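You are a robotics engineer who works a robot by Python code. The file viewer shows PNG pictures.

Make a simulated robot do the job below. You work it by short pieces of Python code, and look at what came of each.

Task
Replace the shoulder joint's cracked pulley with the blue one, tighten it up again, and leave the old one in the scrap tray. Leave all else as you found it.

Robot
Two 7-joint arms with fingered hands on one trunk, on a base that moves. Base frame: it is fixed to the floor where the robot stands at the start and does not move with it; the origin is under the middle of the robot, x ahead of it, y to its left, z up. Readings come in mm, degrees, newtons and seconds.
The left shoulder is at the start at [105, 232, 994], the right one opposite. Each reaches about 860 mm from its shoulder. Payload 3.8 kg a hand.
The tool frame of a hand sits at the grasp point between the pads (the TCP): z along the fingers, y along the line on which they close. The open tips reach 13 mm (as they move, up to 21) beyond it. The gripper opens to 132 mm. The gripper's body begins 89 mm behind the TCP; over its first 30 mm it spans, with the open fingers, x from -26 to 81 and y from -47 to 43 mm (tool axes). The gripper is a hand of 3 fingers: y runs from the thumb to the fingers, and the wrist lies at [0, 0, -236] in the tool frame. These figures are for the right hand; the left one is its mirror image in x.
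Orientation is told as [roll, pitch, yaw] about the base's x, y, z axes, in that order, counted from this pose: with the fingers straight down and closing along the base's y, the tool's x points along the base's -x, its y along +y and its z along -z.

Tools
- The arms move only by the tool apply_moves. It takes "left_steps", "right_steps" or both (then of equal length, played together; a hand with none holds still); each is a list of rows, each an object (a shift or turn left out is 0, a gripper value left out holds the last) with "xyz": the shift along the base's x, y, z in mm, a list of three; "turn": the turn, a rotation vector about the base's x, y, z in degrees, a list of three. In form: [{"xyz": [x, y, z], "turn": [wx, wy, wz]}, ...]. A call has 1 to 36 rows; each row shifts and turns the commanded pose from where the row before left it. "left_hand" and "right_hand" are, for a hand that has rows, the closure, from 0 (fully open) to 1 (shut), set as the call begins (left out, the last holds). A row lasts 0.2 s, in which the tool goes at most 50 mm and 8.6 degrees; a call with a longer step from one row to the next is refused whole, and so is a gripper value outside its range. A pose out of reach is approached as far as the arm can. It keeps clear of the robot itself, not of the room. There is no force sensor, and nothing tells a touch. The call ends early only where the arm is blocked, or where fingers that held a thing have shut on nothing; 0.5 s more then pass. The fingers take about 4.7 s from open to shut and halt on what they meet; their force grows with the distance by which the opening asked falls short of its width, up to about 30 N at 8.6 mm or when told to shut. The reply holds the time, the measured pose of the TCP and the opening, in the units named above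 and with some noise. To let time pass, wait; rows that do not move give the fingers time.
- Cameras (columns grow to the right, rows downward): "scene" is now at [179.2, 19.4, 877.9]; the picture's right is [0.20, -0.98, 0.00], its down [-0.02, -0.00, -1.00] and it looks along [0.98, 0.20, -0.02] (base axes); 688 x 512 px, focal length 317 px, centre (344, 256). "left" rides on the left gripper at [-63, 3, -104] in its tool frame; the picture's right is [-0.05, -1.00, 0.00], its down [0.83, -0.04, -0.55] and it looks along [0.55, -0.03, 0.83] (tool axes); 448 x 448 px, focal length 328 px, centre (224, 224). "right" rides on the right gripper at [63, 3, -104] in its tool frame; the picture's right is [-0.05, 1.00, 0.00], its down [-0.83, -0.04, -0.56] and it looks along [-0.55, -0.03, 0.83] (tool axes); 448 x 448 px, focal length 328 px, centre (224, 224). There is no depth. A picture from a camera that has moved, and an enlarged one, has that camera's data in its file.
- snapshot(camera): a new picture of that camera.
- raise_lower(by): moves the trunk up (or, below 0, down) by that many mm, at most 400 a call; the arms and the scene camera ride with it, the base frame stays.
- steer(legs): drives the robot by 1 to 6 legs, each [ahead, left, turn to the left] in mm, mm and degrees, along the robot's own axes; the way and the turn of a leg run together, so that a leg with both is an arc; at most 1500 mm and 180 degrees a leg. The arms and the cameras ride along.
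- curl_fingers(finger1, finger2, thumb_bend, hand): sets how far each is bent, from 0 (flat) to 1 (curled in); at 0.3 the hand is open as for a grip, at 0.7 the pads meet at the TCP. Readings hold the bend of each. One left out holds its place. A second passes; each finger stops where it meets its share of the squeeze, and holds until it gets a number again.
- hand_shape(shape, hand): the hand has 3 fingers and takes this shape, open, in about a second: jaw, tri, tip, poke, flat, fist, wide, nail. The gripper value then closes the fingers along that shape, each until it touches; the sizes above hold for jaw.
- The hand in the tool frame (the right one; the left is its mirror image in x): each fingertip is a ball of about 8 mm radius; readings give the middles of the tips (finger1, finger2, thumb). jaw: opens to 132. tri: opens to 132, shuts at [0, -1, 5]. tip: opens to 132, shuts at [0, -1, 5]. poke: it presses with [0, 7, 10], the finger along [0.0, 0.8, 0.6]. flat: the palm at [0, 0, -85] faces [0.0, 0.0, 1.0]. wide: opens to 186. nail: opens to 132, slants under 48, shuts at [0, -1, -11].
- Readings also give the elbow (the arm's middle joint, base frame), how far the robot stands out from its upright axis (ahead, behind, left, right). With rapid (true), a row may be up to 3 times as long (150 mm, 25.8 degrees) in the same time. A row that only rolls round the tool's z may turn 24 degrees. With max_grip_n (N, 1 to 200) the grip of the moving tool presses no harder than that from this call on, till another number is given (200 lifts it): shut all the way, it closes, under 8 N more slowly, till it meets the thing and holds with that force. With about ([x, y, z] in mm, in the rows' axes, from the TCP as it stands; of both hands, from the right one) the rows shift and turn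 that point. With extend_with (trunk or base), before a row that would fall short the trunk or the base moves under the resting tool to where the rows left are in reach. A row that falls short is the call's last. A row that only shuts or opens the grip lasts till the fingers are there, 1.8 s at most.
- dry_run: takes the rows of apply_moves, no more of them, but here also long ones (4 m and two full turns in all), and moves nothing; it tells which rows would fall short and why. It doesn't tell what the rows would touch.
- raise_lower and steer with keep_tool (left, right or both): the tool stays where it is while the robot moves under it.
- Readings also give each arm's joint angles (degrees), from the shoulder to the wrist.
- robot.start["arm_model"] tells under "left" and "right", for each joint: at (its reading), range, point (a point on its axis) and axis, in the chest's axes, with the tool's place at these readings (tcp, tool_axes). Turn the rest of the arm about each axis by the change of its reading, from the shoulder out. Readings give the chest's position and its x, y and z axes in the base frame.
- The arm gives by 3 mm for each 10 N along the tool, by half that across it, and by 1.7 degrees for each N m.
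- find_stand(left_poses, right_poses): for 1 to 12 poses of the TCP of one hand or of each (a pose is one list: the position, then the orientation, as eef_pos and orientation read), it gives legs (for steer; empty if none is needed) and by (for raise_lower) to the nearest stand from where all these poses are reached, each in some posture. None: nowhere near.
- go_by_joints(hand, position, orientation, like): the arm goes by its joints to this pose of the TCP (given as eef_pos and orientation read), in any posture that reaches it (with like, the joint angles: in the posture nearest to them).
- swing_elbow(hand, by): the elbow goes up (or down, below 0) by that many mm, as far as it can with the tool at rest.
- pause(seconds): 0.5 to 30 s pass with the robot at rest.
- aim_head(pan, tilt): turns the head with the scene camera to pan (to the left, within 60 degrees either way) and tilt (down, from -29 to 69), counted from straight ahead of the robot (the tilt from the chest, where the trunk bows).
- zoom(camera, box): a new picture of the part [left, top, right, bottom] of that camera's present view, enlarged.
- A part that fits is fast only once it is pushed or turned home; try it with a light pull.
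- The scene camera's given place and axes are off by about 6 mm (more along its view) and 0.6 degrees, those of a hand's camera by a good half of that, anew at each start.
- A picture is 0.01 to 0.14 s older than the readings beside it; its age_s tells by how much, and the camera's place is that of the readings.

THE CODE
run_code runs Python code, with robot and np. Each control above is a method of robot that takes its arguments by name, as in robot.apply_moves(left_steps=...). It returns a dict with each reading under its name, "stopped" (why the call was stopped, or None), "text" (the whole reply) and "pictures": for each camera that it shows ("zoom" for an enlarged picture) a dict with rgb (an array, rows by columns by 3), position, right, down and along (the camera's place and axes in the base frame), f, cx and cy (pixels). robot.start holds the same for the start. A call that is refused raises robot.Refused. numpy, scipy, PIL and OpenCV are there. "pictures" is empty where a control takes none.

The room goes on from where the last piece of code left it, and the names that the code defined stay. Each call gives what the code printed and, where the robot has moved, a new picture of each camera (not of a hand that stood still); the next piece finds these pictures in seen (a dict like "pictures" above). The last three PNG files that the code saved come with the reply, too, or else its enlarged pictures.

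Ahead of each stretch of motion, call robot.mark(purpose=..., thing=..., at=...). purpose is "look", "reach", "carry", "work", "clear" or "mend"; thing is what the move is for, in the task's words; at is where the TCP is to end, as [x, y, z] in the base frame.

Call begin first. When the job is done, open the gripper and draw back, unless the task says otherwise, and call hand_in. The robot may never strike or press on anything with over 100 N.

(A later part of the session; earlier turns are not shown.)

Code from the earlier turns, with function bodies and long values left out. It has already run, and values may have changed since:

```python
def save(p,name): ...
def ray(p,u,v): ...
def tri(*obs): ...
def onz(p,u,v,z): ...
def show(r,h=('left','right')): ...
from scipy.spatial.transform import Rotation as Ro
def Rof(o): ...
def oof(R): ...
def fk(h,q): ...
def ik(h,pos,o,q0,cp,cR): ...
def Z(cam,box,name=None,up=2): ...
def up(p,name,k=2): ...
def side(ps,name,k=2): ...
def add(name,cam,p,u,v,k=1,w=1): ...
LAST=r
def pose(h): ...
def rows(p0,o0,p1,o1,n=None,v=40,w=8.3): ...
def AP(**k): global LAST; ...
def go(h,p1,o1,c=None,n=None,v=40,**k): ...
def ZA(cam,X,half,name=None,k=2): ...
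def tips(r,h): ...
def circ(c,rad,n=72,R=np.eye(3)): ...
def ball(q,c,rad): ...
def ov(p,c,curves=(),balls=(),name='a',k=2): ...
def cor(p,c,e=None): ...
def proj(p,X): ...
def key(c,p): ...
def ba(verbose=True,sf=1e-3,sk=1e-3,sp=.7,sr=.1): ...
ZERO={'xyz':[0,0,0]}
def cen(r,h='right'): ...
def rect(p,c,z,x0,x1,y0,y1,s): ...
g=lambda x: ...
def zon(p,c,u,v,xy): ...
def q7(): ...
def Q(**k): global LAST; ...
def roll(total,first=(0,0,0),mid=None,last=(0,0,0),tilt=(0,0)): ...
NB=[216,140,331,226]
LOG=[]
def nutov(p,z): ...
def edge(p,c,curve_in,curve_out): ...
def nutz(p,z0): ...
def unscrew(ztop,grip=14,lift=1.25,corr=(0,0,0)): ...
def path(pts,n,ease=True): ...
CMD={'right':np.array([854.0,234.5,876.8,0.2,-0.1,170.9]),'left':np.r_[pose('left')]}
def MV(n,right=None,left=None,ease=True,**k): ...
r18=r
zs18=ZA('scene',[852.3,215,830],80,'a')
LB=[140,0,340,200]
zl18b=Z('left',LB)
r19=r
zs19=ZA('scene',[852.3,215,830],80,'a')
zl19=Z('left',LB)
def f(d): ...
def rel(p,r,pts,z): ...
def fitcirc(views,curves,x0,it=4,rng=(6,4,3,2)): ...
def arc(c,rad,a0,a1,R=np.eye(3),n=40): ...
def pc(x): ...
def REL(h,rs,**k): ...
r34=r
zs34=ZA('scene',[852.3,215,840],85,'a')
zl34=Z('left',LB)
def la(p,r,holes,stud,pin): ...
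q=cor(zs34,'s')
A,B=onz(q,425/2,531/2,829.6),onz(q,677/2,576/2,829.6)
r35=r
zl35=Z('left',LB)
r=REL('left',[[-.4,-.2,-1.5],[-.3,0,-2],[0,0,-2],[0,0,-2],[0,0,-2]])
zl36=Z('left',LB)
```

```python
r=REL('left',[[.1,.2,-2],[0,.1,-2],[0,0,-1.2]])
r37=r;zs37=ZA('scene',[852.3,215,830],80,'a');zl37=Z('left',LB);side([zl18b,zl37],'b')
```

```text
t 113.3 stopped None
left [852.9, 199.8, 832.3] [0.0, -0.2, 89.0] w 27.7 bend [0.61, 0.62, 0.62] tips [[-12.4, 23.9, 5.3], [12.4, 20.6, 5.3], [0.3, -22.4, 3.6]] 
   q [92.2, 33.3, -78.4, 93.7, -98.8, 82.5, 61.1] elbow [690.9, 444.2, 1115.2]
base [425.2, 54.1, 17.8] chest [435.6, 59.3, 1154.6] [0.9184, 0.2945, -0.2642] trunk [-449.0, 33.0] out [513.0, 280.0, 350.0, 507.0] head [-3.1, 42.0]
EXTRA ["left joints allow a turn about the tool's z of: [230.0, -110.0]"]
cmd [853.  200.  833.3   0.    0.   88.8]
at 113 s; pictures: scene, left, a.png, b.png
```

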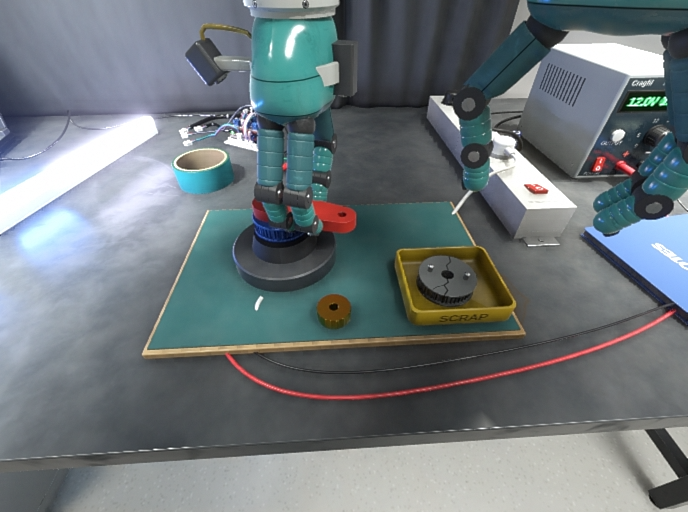

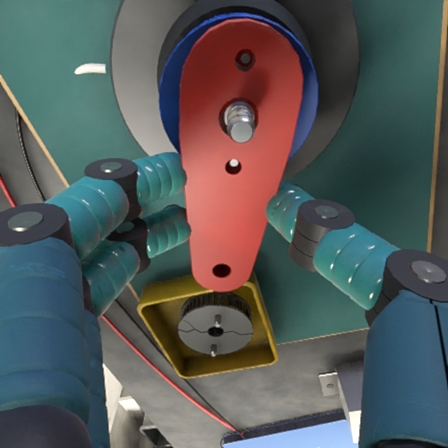

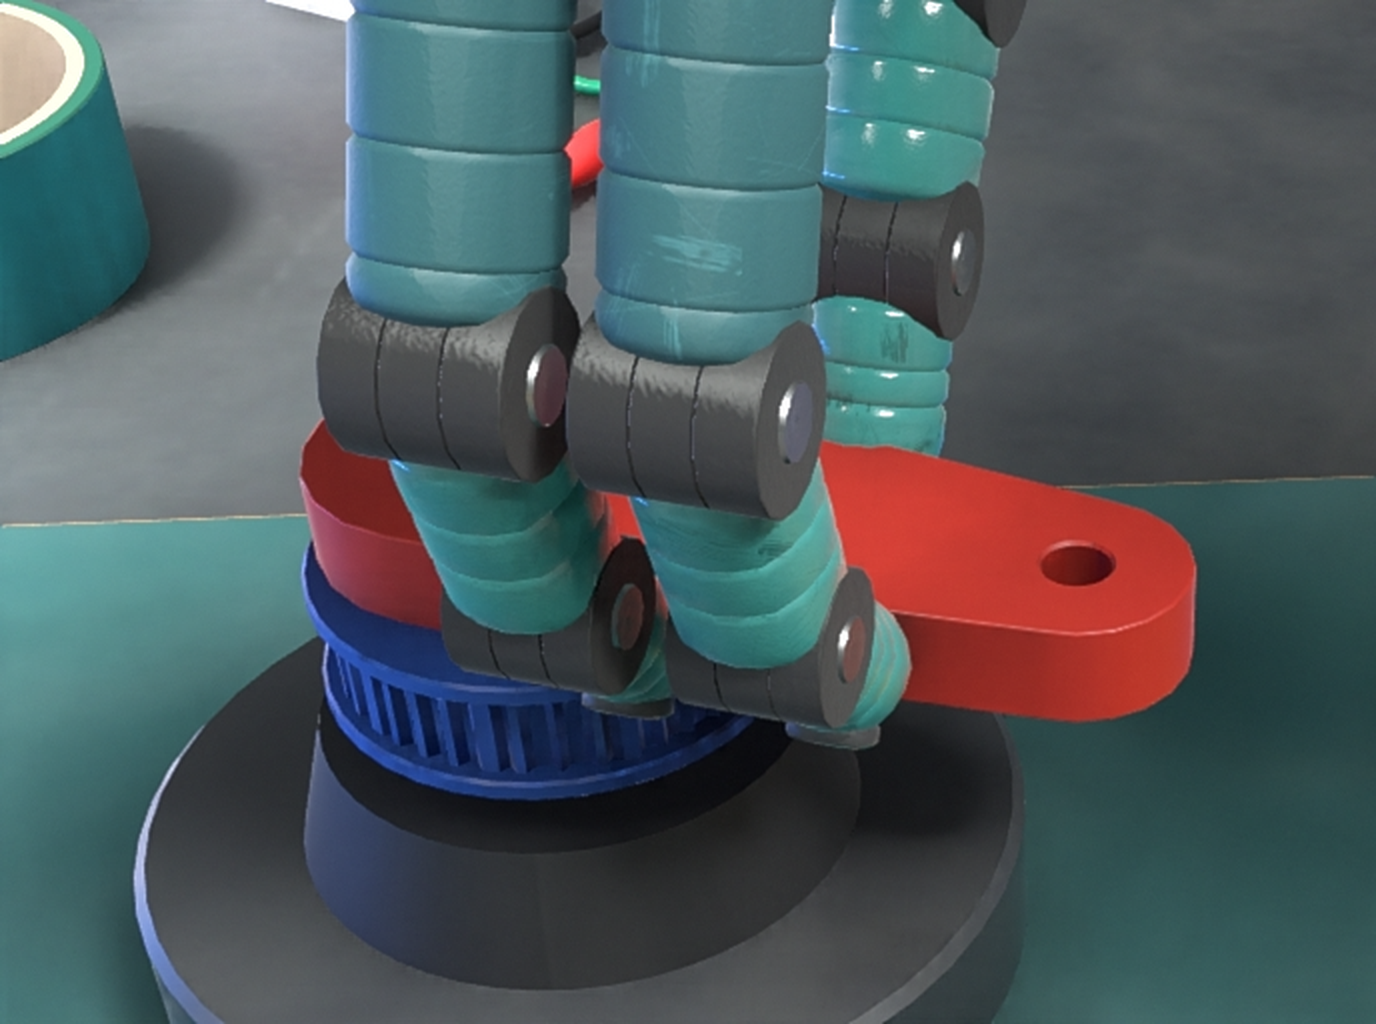

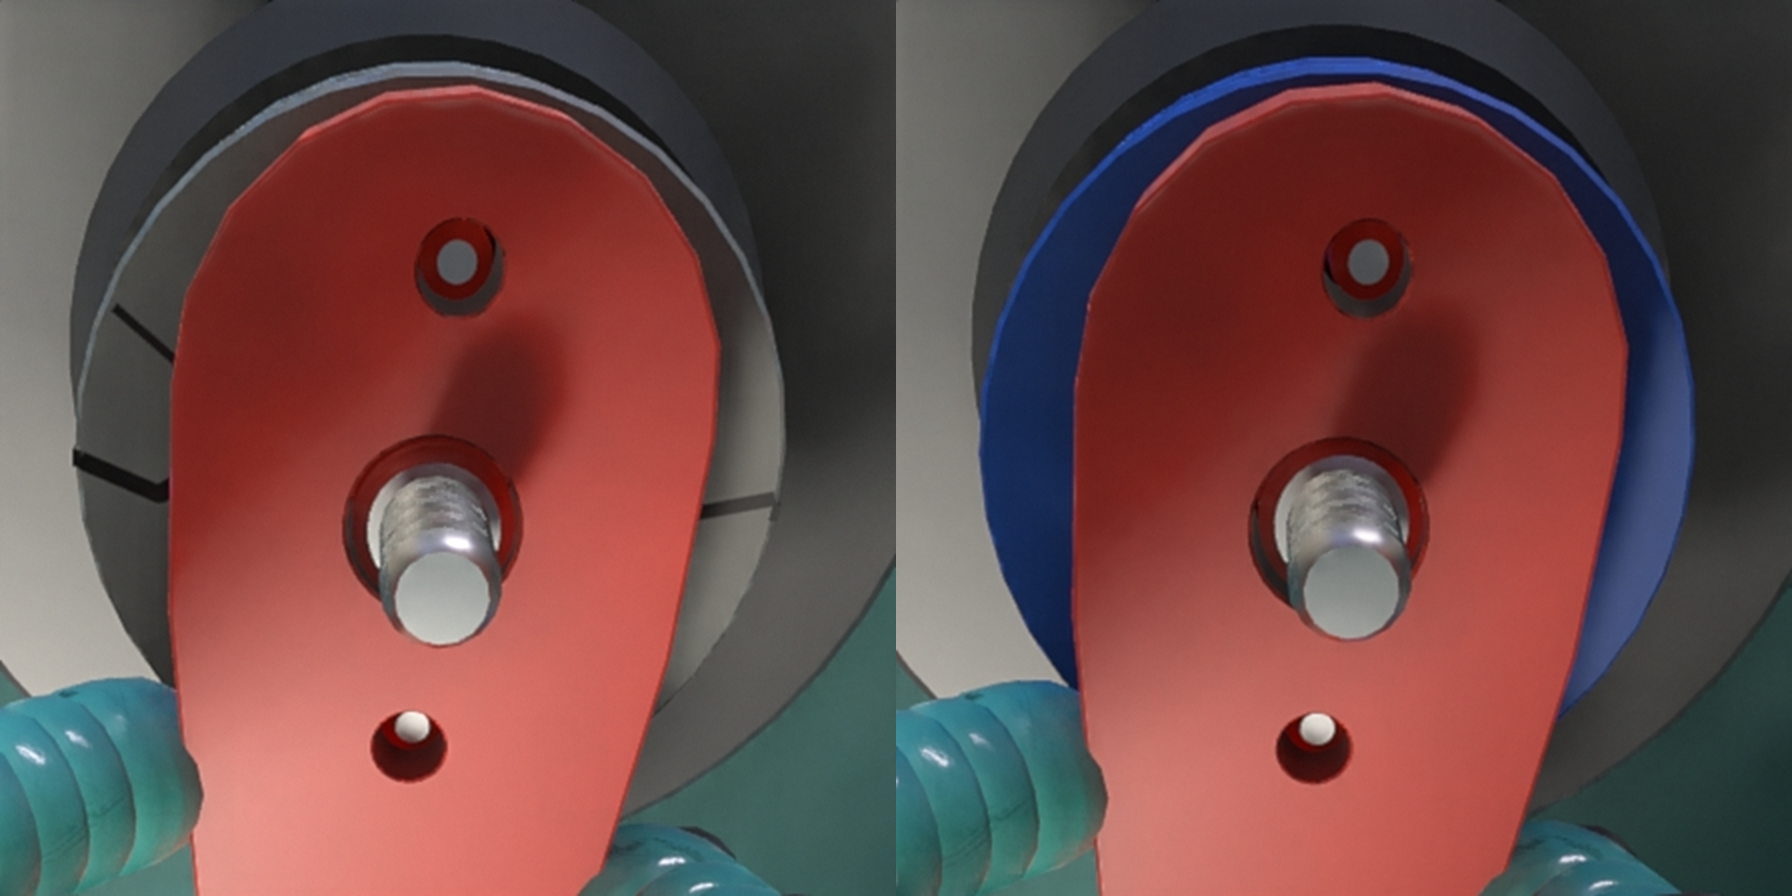

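```python
robot.mark(purpose='clear',thing='red link',at=[845,425,890])
r=AP(left_steps=[ZERO],left_hand=.6)
c=CMD['left'].copy()
Lw=[[c[0],c[1],895,0,0,88],[850,300,895,0,0,88],[845,425,890,0,0,88]]
Ls=[{'xyz':[0,0,12]},{'xyz':[0,0,20]}]+path([c+[0,0,32,0,0,0]]+Lw,8)+[ZERO]*3
Rw=[[786,159.5,885,0,0,171],[786,159.5,798,0,0,171]]
Rs=[ZERO]*5+path([CMD['right']]+Rw,8)
robot.mark(purpose='reach',thing='nut',at=[786,159.5,777])
r=AP(left_steps=Ls,right_steps=Rs,right_hand=.68)
CMD['left']=np.array(Lw[-1],float);CMD['right']=np.array(Rw[-1],float)
r38=r;zs38=ZA('scene',[786,160,775],70,'a');zr38=Z('right',[104,90,344,330]);zl38=ZA('left',[830,210,810],80);side([zr38,zl38],'b')
```

```text
t 114.4 stopped None
left [852.7, 199.8, 832.1] [0.0, -0.2, 89.0] w 52.2 bend [0.54, 0.54, 0.54] tips [[-12.1, 34.2, 4.2], [11.5, 33.7, 4.5], [0.6, -36.2, 3.9]] 
   q [92.1, 33.3, -78.4, 93.7, -98.8, 82.5, 61.1] elbow [690.9, 444.2, 1115.2]
base [425.1, 54.1, 17.8] chest [435.5, 59.3, 1154.6] [0.9184, 0.2945, -0.2643] trunk [-449.0, 33.0] out [520.0, 280.0, 350.0, 507.0] head [-3.1, 42.0]
EXTRA ["left joints allow a turn about the tool's z of: [230.0, -110.0]"]
t 117.5 stopped None
left [843.3, 426.9, 890.3] [-0.2, -0.2, 88.1] w 52.5 bend [0.54, 0.54, 0.54] tips [[-12.1, 34.2, 4.2], [11.5, 33.7, 4.5], [0.6, -36.2, 3.9]] 
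   q [88.7, 63.5, -72.9, 96.6, -90.5, 83.2, 32.8] elbow [580.2, 569.1, 1159.2]
right [786.4, 159.1, 797.7] [0.0, -0.1, 170.8] w 41.2 bend [0.57, 0.57, 0.57] tips [[11.9, 29.4, 6.0], [-11.9, 28.9, 4.6], [-0.3, -30.4, 4.2]] 
   q [97.0, 35.1, -92.5, 108.1, 80.0, -71.1, -147.7] elbow [869.6, -109.4, 1136.4]
base [425.1, 54.1, 17.8] chest [435.7, 59.3, 1154.3] [0.9181, 0.2944, -0.2653] trunk [-449.0, 33.0] out [580.0, 280.0, 510.0, 356.0] head [-3.1, 42.0]
EXTRA ["left joints allow a turn about the tool's z of: [200.0, -140.0]", "right joints allow a turn about the tool's z of: [340.0, -20.0]"]
at 117 s; pictures: scene, right, left, a.png, b.png
```

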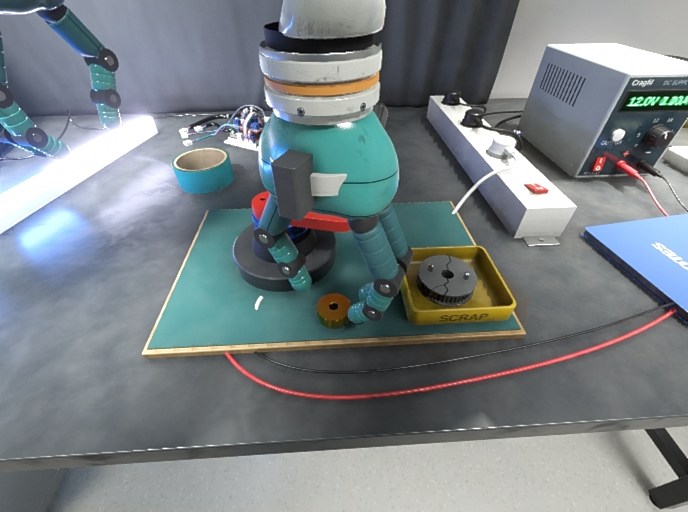

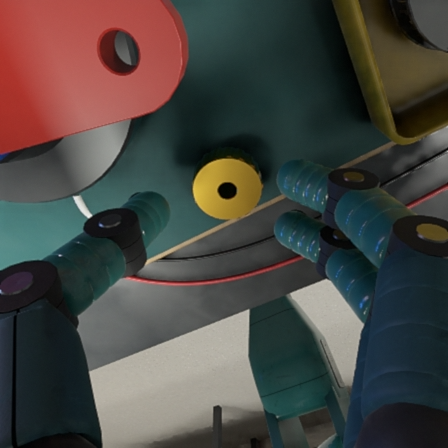

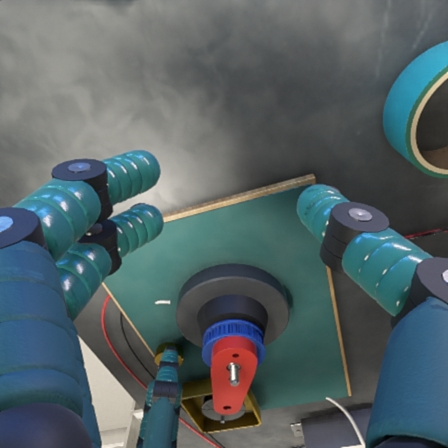

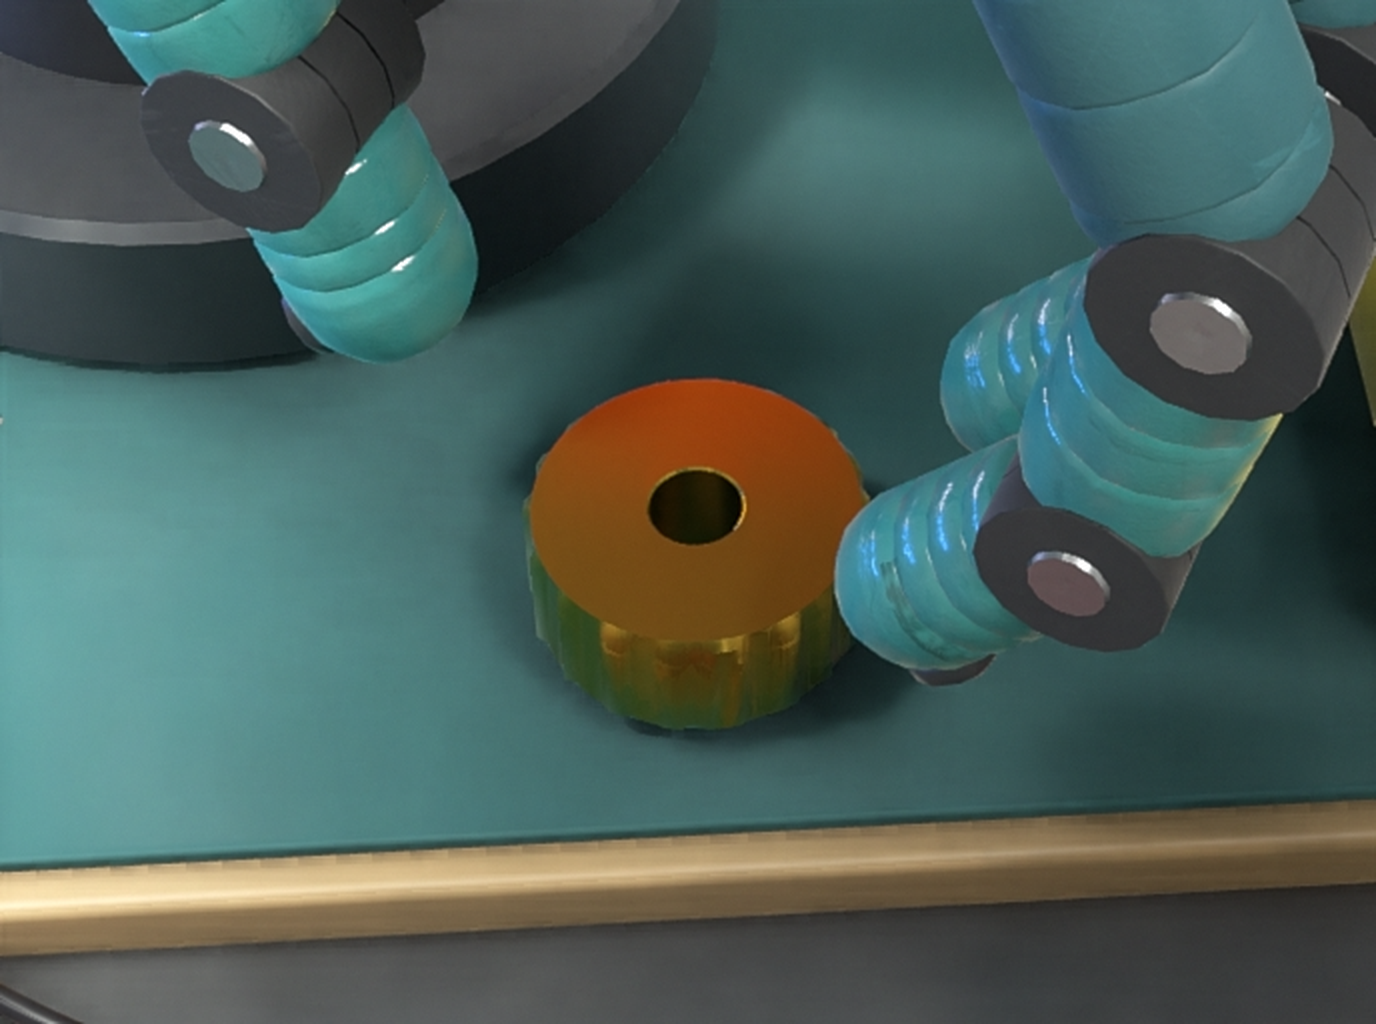

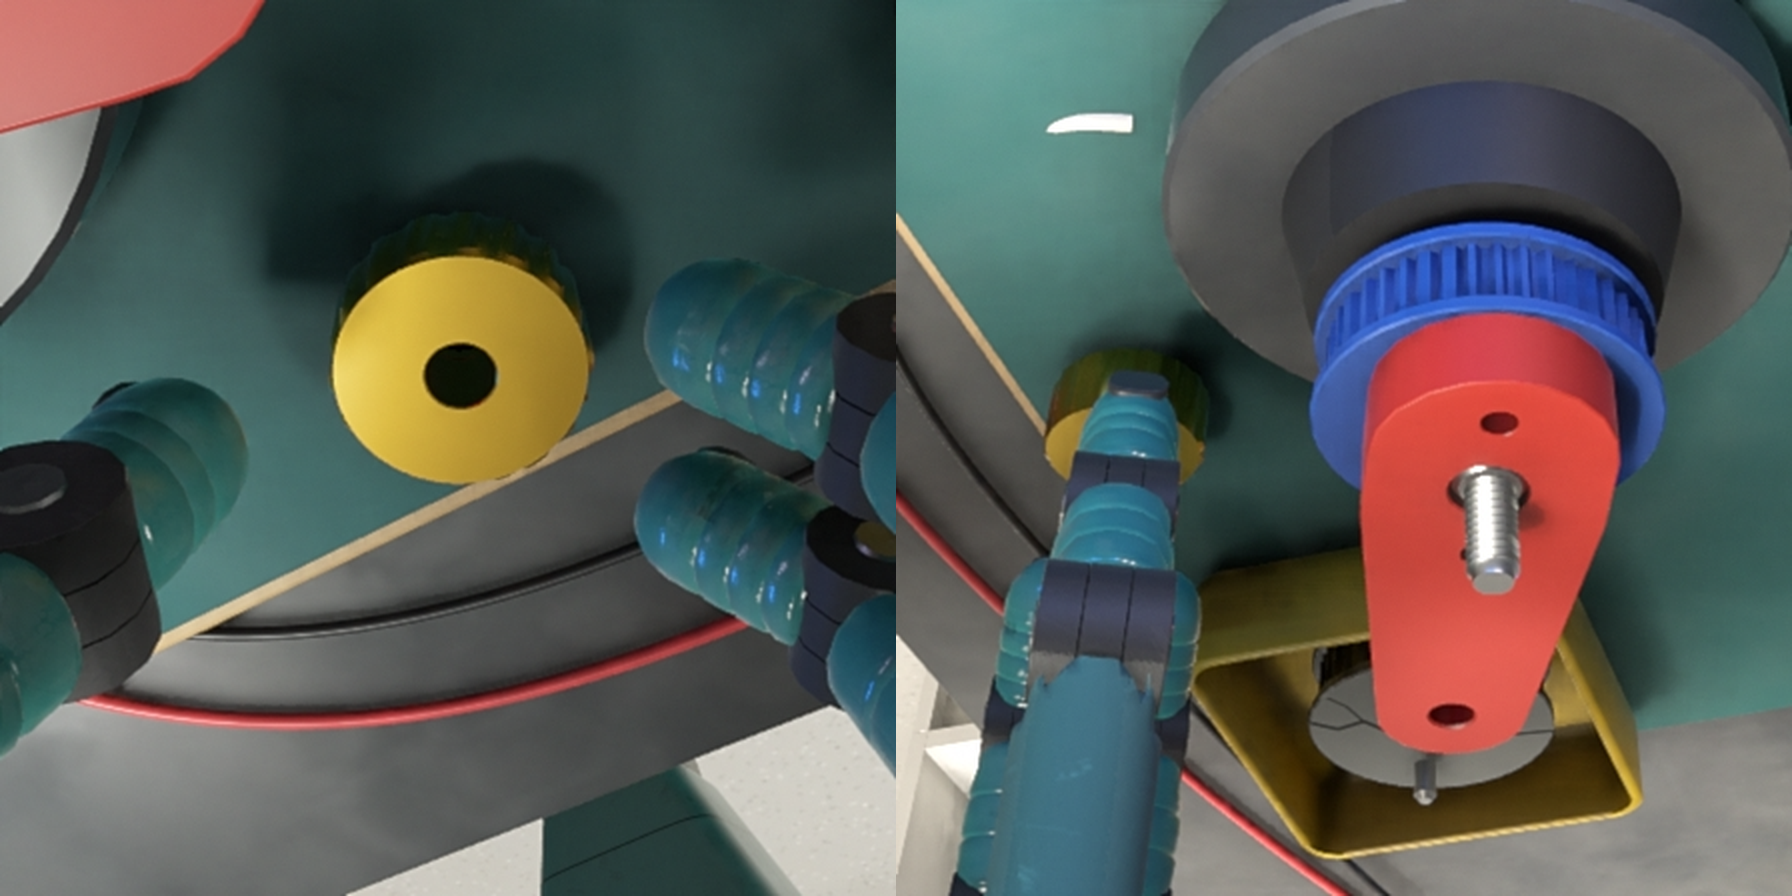

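```python
r=MV(3,right=[[786,159.2,776.6,0,0,171]])
r=AP(right_steps=[ZERO],right_hand=1.0,max_grip_n=14);cen(r)
zr39=Z('right',[150,140,300,290]);r39=r
assert 20<r['right_width']<26
robot.mark(purpose='carry',thing='nut onto the stud',at=[854,234.5,855])
r=MV(10,right=[[786,159.2,840,0,0,171],[790,165,892,0,0,171],[854,234.5,892,0,0,171],[854,234.5,870,0,0,171]]);cen(r)
r40=r;zs40=Z('scene',NB,'a');zr40=Z('right',[150,140,300,290]);zl40=ZA('left',[852.7,235,853],42);side([zr40,zl40],'b')
```

```text
t 118.3 stopped None
right [787.4, 157.9, 775.7] [0.0, -0.1, 170.8] w 41.2 bend [0.57, 0.57, 0.57] tips [[11.9, 29.4, 6.0], [-11.9, 28.9, 4.6], [-0.3, -30.4, 4.2]] 
   q [95.0, 34.2, -93.8, 106.5, 77.7, -69.7, -148.0] elbow [868.9, -106.4, 1119.9]
base [425.1, 54.1, 17.8] chest [435.8, 59.3, 1154.3] [0.9181, 0.2944, -0.2655] trunk [-449.0, 33.0] out [580.0, 280.0, 510.0, 355.0] head [-3.1, 42.0]
EXTRA ["right joints allow a turn about the tool's z of: [340.0, -20.0]"]
t 119.8 stopped None
right [787.3, 158.2, 775.3] [-0.1, 0.0, 170.8] w 23.6 bend [0.64, 0.63, 0.63] tips [[11.9, 18.1, 5.5], [-12.3, 19.1, 4.3], [0.1, -20.1, 4.0]] 
   q [94.9, 34.1, -93.9, 106.5, 77.6, -69.6, -147.9] elbow [868.9, -106.4, 1119.9]
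base [425.1, 54.1, 17.8] chest [435.7, 59.4, 1154.3] [0.9181, 0.2944, -0.2653] trunk [-449.0, 33.0] out [580.0, 280.0, 510.0, 354.0] head [-3.1, 42.0]
EXTRA ["right joints allow a turn about the tool's z of: [340.0, -20.0]"]
centre tool [-0.92  1.14] rad 21.26 world [786.21 157.23 770.8 ]
t 122.2 stopped None
right [854.6, 234.7, 869.5] [0.0, -0.1, 170.7] w 23.6 bend [0.64, 0.63, 0.63] tips [[11.9, 18.1, 5.5], [-12.3, 19.1, 4.3], [0.1, -20.1, 4.0]] 
   q [103.9, 27.9, -85.4, 85.4, 92.1, -78.1, -164.1] elbow [861.0, -55.1, 1166.0]
base [425.1, 54.1, 17.8] chest [435.8, 59.2, 1154.4] [0.9182, 0.2944, -0.2651] trunk [-449.0, 33.0] out [581.0, 280.0, 510.0, 317.0] head [-3.1, 42.0]
EXTRA ["right joints allow a turn about the tool's z of: [340.0, 0.0]"]
centre tool [-0.92  1.14] rad 21.26 world [853.5  233.73 865.  ]
at 122 s; pictures: scene, right, a.png, b.png
```

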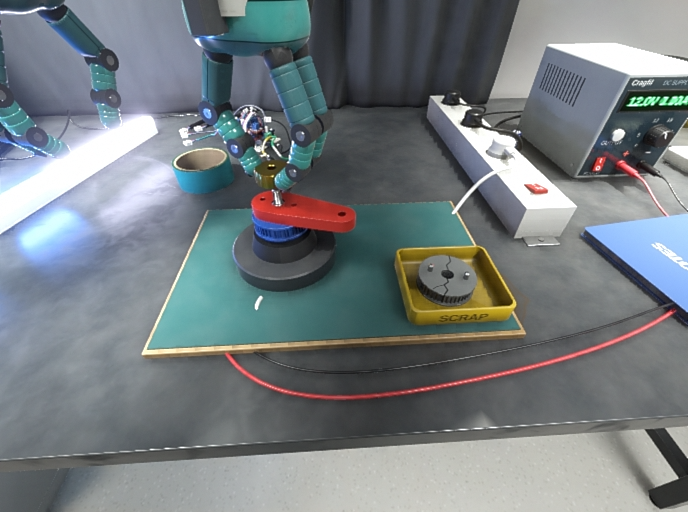

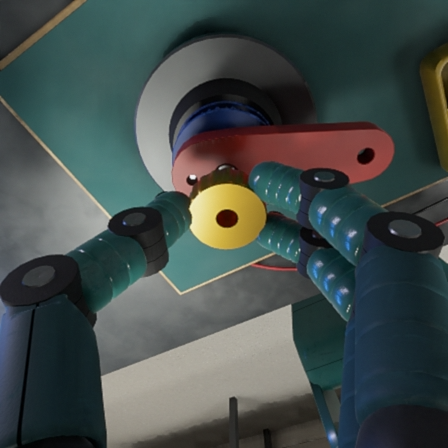

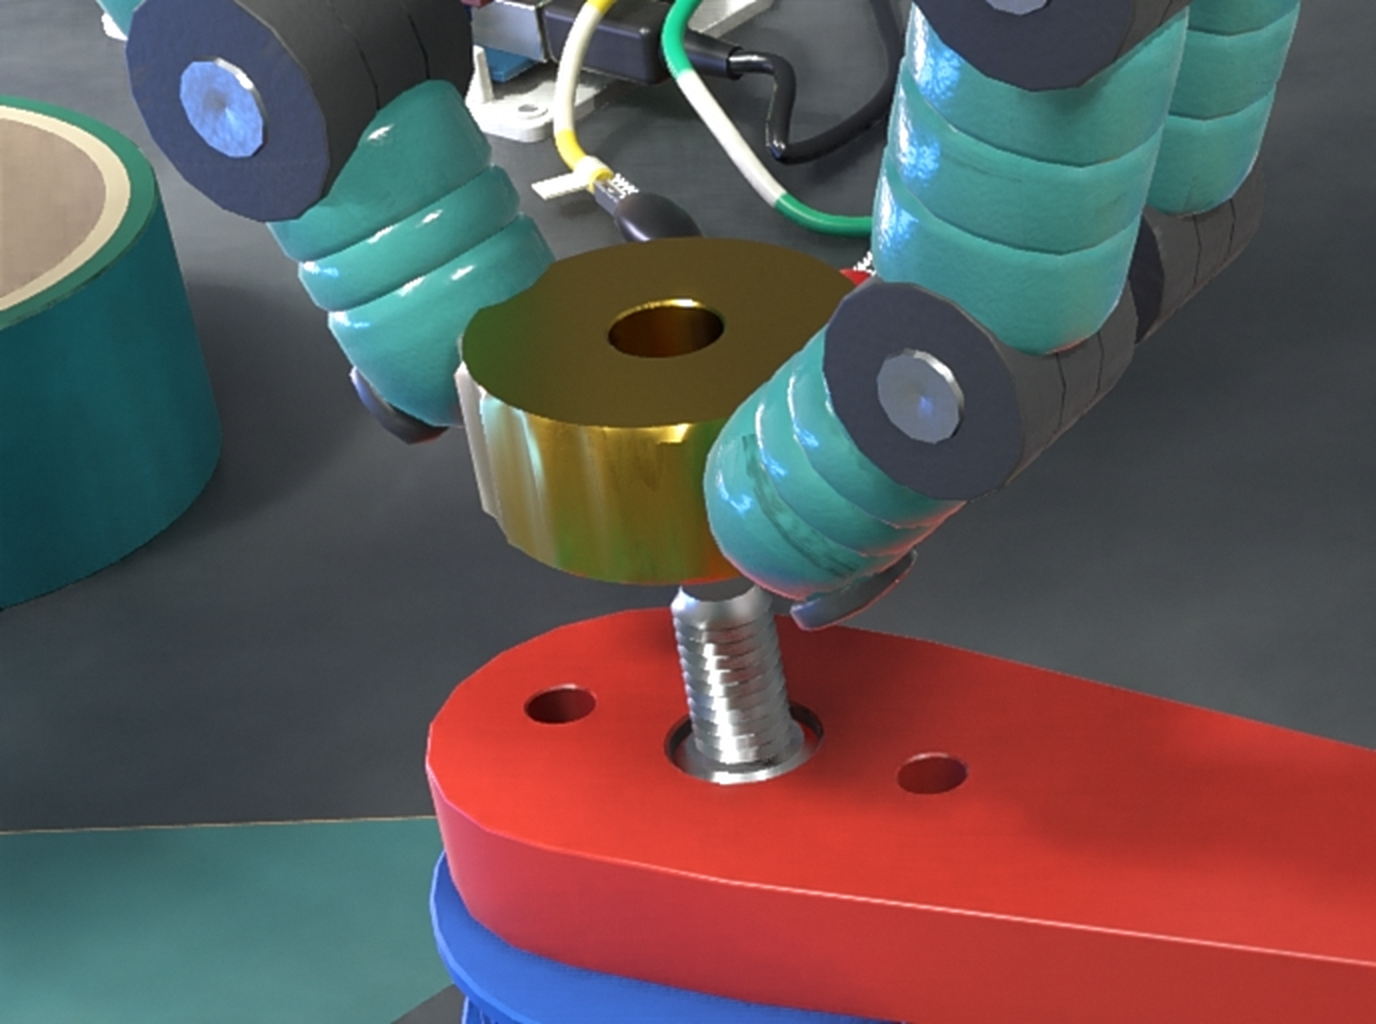

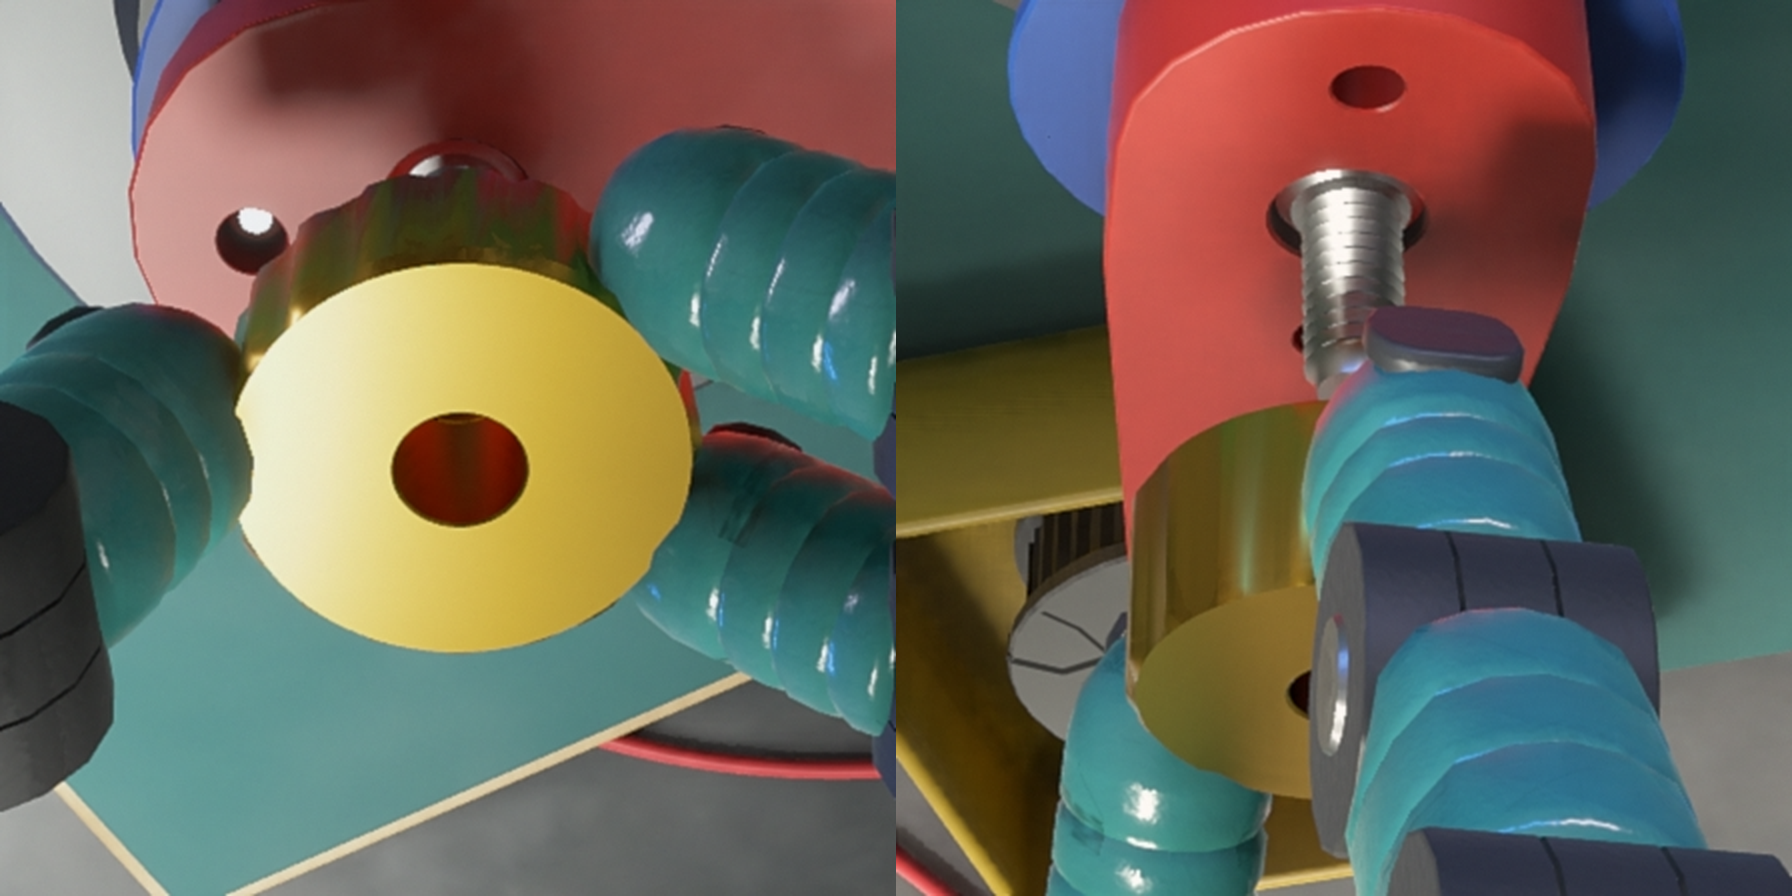

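```python
qs,ql=cor(zs40,'s'),cor(zl40,'l')
print('stud',tri((qs,717/2,585/2),(cor(zl38,'l'),599/2,580/2)),'hole',tri((qs,744/2,740/2),(ql,450/2,217/2)))
X0=tri((qs,666/2,328/2),(ql,453/2,692/2));print(X0)
def nc(x):
    R_=Ro.from_rotvec(np.radians([x[3],x[4],0])).as_matrix();c=x[:3]
    return [[arc(c,x[5],-10,50,R_),arc(c,x[5],110,200,R_),arc(c,x[6],0,360,R_)],[arc(c,x[5],105,160,R_),arc(c,x[5],200,255,R_),arc(c,x[6],150,210,R_,10)]]
x,e=fitcirc([(zs40,'s'),(zl40,'l')],nc,np.r_[X0[0],0,0,15,4.25]);print(x.round(2),e)
side([ov(zs40,'s',nc(x)[0],name=None,k=1),ov(zl40,'l',nc(x)[1],name=None,k=1)],'a',1)
```

```text
stud (array([853.7, 234.9, 847.8]), array([0.2, 0.2])) hole (array([853. , 234.6, 833.6]), array([0.1, 0.1]))
(array([852.4, 234.9, 870.6]), array([0., 0.]))
[852.28 234.69 870.55   1.12  -0.09  15.31   4.19] 0.47904463777465606
at 122 s; pictures: a.png
```

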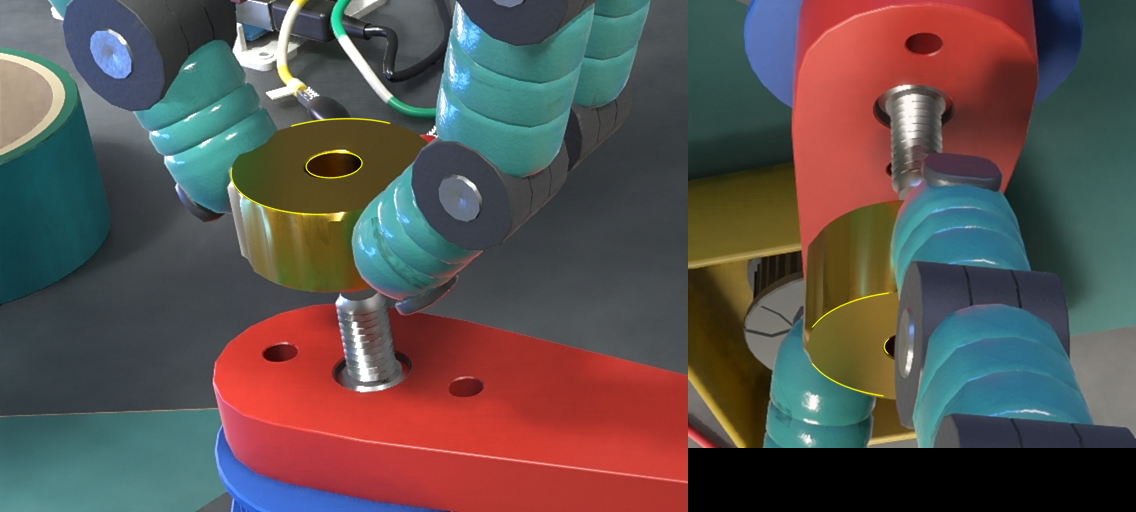

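```python
r=REL('right',[[.5,-.1,-2,-.5,0,0],[.3,-.1,-2.5],[0,0,-2.5],[0,0,-2.5]]);cen(r)
def nutfit(z):
    a=Z('scene',NB);b=ZA('left',[852.7,235,850],42)
    x,e=fitcirc([(a,'s'),(b,'l')],nc,[853,234.7,nutz(a,z),0,0,15.3,4.2]);print('nut',x.round(2),round(e,2),'nutz',nutz(a,z))
    side([ov(a,'s',nc(x)[0],name=None,k=1),ov(b,'l',nc(x)[1],name=None,k=1),Z('right',[150,140,300,290])],'a',1)
    return x
x=nutfit(861)
```

```text
t 123.3 stopped None
right [856.9, 235.0, 859.5] [0.5, 0.2, 170.7] w 23.6 bend [0.64, 0.63, 0.63] tips [[11.9, 18.1, 5.5], [-12.3, 19.1, 4.3], [0.1, -20.1, 4.0]] 
   q [103.3, 27.2, -85.9, 84.5, 91.5, -77.9, -164.3] elbow [858.9, -55.0, 1159.2]
base [425.1, 54.1, 17.8] chest [435.7, 59.4, 1154.4] [0.9182, 0.2944, -0.2651] trunk [-449.0, 33.0] out [581.0, 280.0, 510.0, 316.0] head [-3.1, 42.0]
EXTRA ["right joints allow a turn about the tool's z of: [340.0, 0.0]"]
cmd [854.8  234.3  860.5    0.49   0.08 171.  ]
centre tool [-0.92  1.14] rad 21.26 world [855.82 233.98 855.01]
nut [853.59 234.66 862.13   0.5   -0.36  15.26   4.24] 0.29 nutz 862.5
at 123 s; pictures: scene, right, a.png
```

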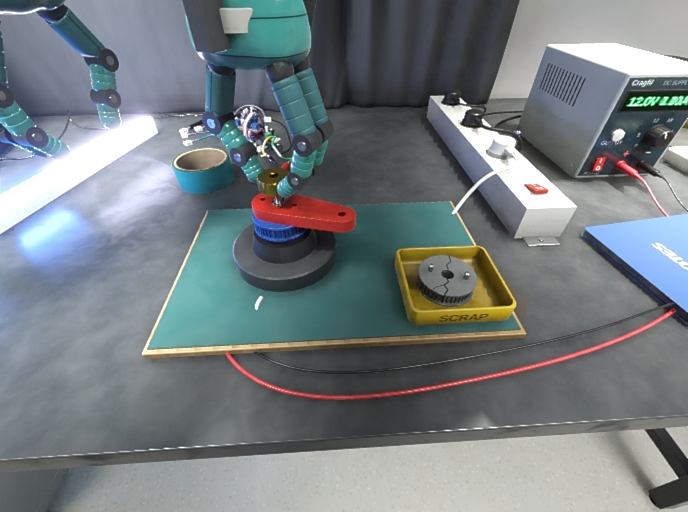

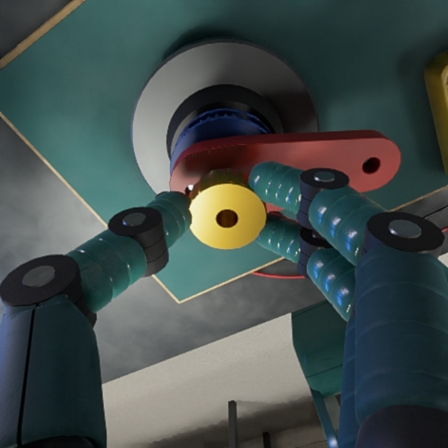

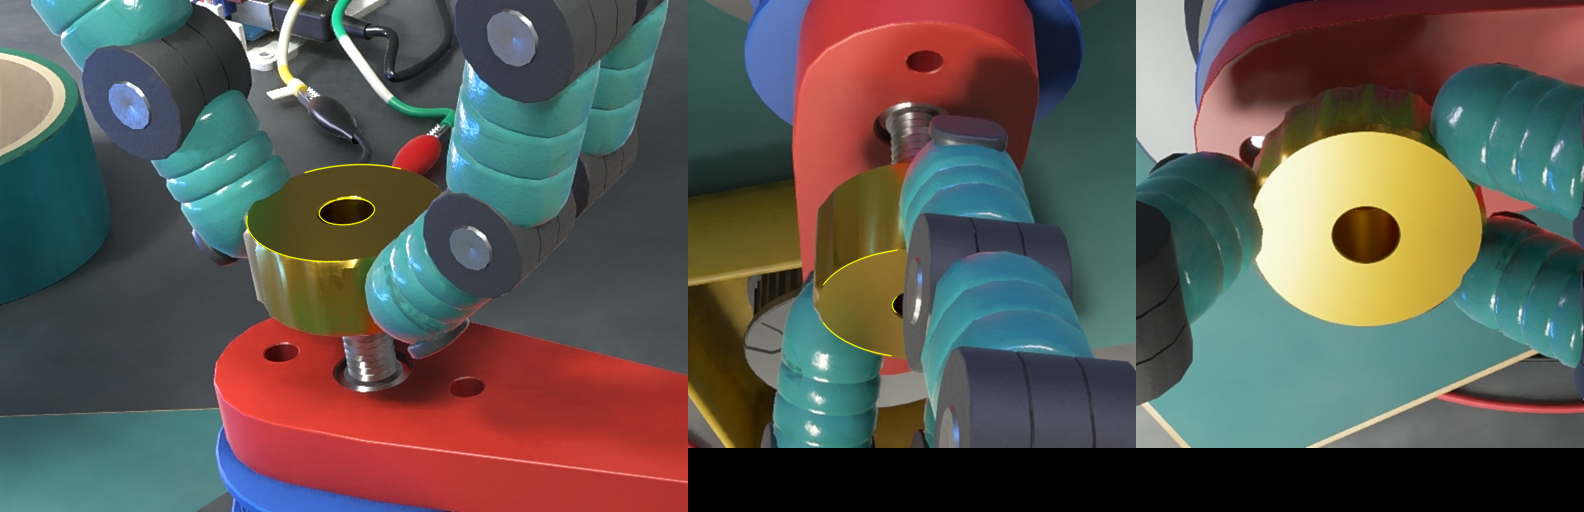

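```python
r=REL('right',[[-.4,0,-2],[0,0,-2],[0,0,-2],[0,0,-1.8]]);cen(r)
x=nutfit(855)
```

```text
t 124.3 stopped None
right [855.5, 234.6, 853.6] [0.4, 0.2, 170.7] w 23.6 bend [0.64, 0.63, 0.63] tips [[11.9, 18.1, 5.5], [-12.3, 19.1, 4.3], [0.1, -20.1, 4.0]] 
   q [103.3, 26.9, -87.3, 84.4, 91.6, -76.5, -164.3] elbow [858.0, -52.5, 1159.1]
base [425.2, 54.1, 17.8] chest [435.7, 59.5, 1154.5] [0.9182, 0.2944, -0.2649] trunk [-449.0, 33.0] out [581.0, 280.0, 510.0, 315.0] head [-3.1, 42.0]
EXTRA ["right joints allow a turn about the tool's z of: [340.0, 0.0]"]
cmd [854.4  234.3  852.7    0.49   0.08 171.  ]
centre tool [-0.92  1.14] rad 21.26 world [854.42 233.59 849.1 ]
nut [853.47 234.48 854.95   0.58   0.27  15.26   4.25] 0.48 nutz 855.4
at 124 s; pictures: scene, right, a.png
```

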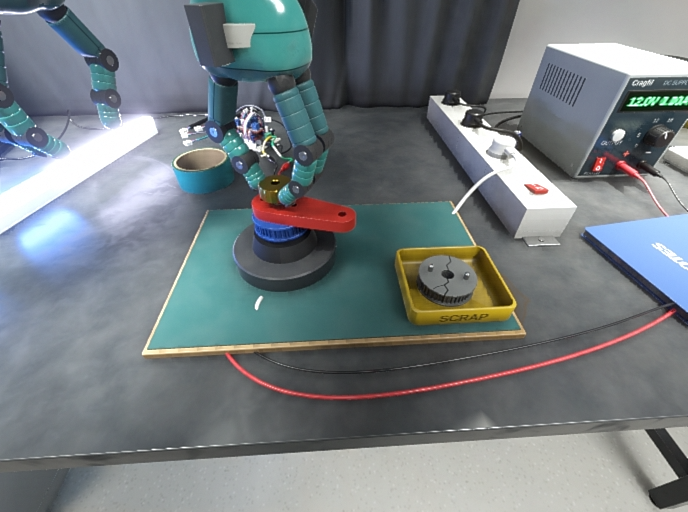

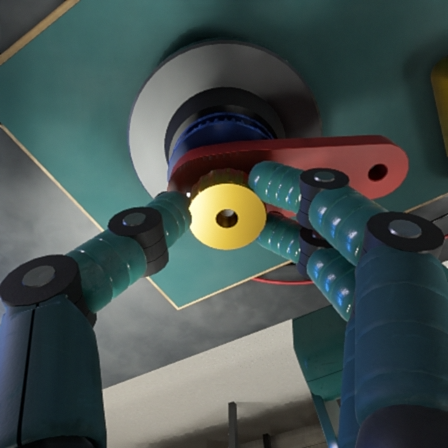

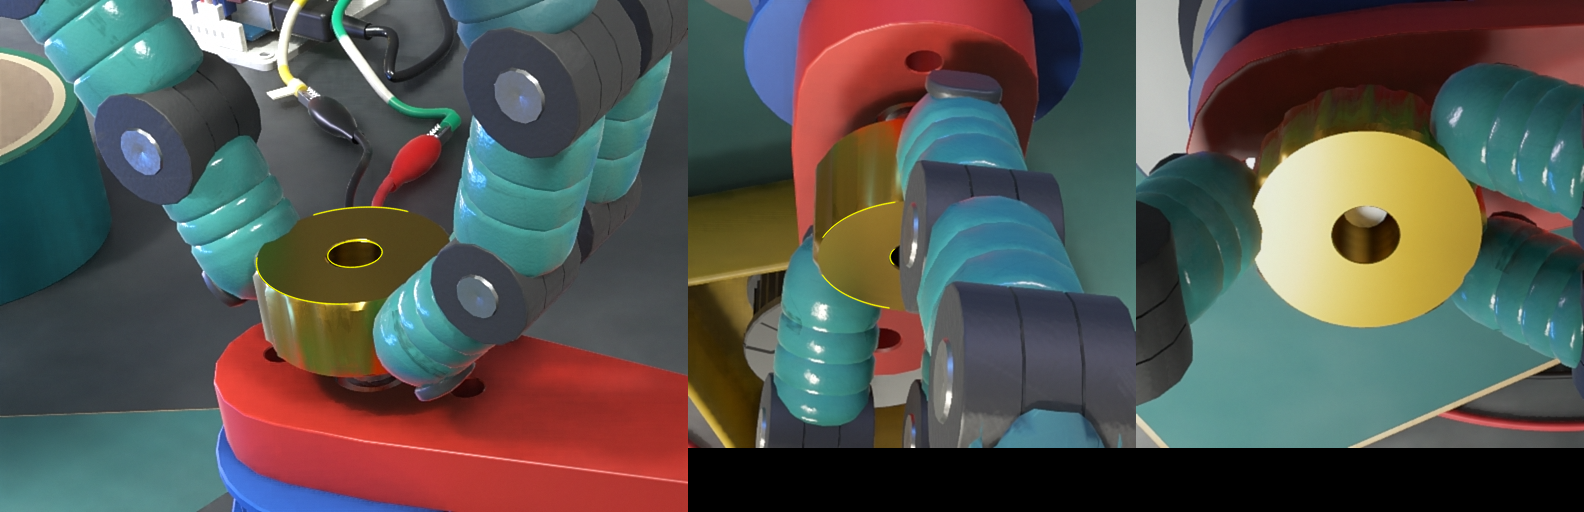

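```python
robot.mark(purpose='work',thing='tighten the nut',at=[854.3,234.4,850])
Q(right_steps=roll(-(165-q7()),first=(-.2,0,-.6),mid=(0,0,-.6),last=(0,0,-.3),tilt=(.4,0)));cen(LAST);CMD['right'][:3]+=[-.2,0,-1.5]
a=Z('scene',NB);z=nutz(a,854);print(z)
side([nutov(a,z),Z('right',[150,140,300,290])],'a',1)
```

```text
127.9 [855.7, 235.4, 851.1] [0.1, 0.0, -158.4] w 24.3 q7 164.8 
centre tool [-0.92  1.14] rad 21.26 world [855.26 234.   846.6 ]
854.2
at 128 s; pictures: scene, right, a.png
```

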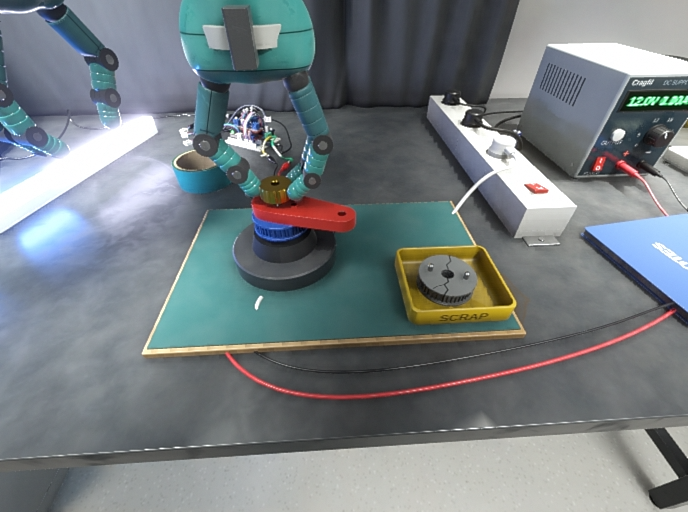

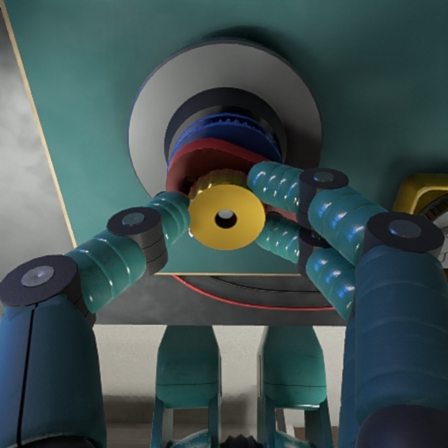

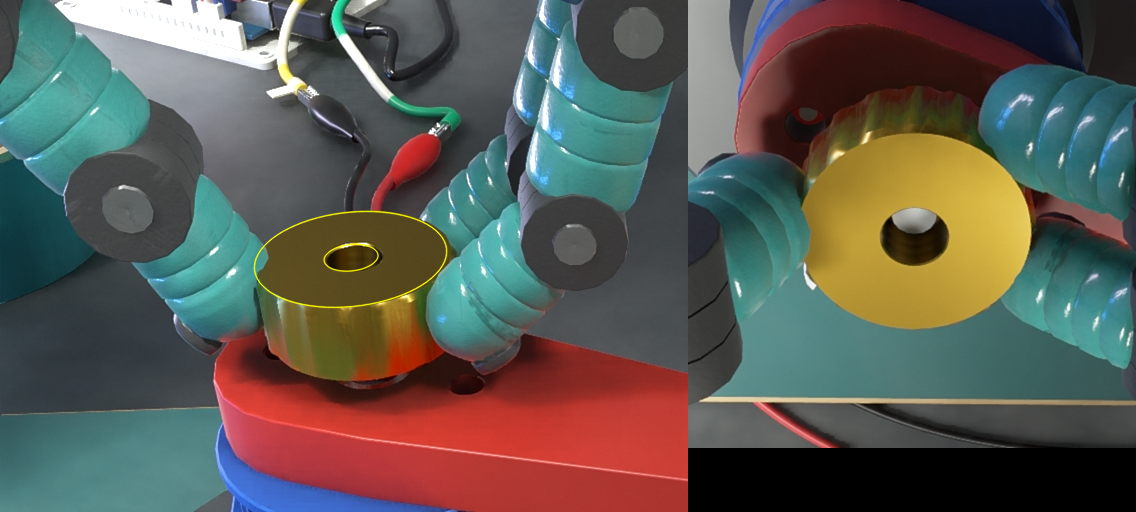

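```python
def screw(ztop,grip=14,dz=-1.1,corr=(0,0,0)):
    Q(right_steps=[ZERO]+roll(q7()+165,last=corr),right_hand=.70)
    a=Z('scene',NB)
    Q(right_steps=[ZERO],right_hand=1.0,max_grip_n=grip);cen(LAST)
    Q(right_steps=roll(-(165-q7()),first=(0,0,dz/2),last=(0,0,dz/2)));cen(LAST)
    CMD['right'][:3]+=np.array(corr)+[0,0,dz]
    b=Z('scene',NB);LOG.append((a,b,LAST))
    za,zb=nutz(a,ztop),nutz(b,ztop-1.2);print('nut top',za,zb,'cmd',CMD['right'][:3])
    side([nutov(a,za),nutov(b,zb)],'a',1)
    return zb
zt=854.2
for i in range(3):
    z2=screw(zt,corr=(-.3,0,2.0) if i==0 else (0,0,0));dz=z2-zt;zt=z2
    if abs(dz+1.15)>.4:break
```

```text
132.8 [853.3, 234.1, 853.4] [0.2, 0.0, 171.4] w 39.7 q7 -164.8 
  134.1 [854.7, 235.2, 853.3] [0.2, 0.0, 171.4] w 24.0 q7 -164.7 
centre tool [-0.54  1.13] rad 21.53 world [853.99 234.15 848.8 ]
  137.7 [855.9, 233.4, 852.7] [0.0, -0.1, -158.2] w 23.4 q7 165.0 
centre tool [-1.26  0.9 ] rad 21.33 world [855.05 232.1  848.2 ]
nut top 854.1 853.1 cmd [853.9 234.3 852.1]
  142.3 [855.1, 235.5, 851.6] [0.2, 0.0, 171.8] w 38.7 q7 -165.2 
  143.6 [856.2, 234.0, 851.2] [0.4, 0.0, 171.6] w 23.3 q7 -165.0 
centre tool [-1.37  1.41] rad 21.85 world [854.64 232.77 846.71]
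  147.2 [854.7, 234.7, 850.9] [-0.1, -0.2, -158.3] w 23.1 q7 164.7 
centre tool [-1.37  1.41] rad 21.85 world [853.94 232.88 846.4 ]
nut top 853.1 851.9 cmd [853.9 234.3 851. ]
  151.8 [854.2, 234.9, 851.4] [0.2, 0.0, 171.7] w 40.9 q7 -164.8 
  153.5 [854.1, 235.1, 851.0] [0.2, 0.0, 171.3] w 24.0 q7 -164.6 
centre tool [-1.4  0.5] rad 21.74 world [852.63 234.8  846.5 ]
  157.1 [854.2, 233.9, 849.1] [-0.1, -0.1, -158.3] w 23.8 q7 164.8 
centre tool [-1.4  0.5] rad 21.74 world [853.07 232.92 844.6 ]
nut top 852.0 850.8 cmd [853.9 234.3 849.9]
at 157 s; pictures: scene, a.png
```

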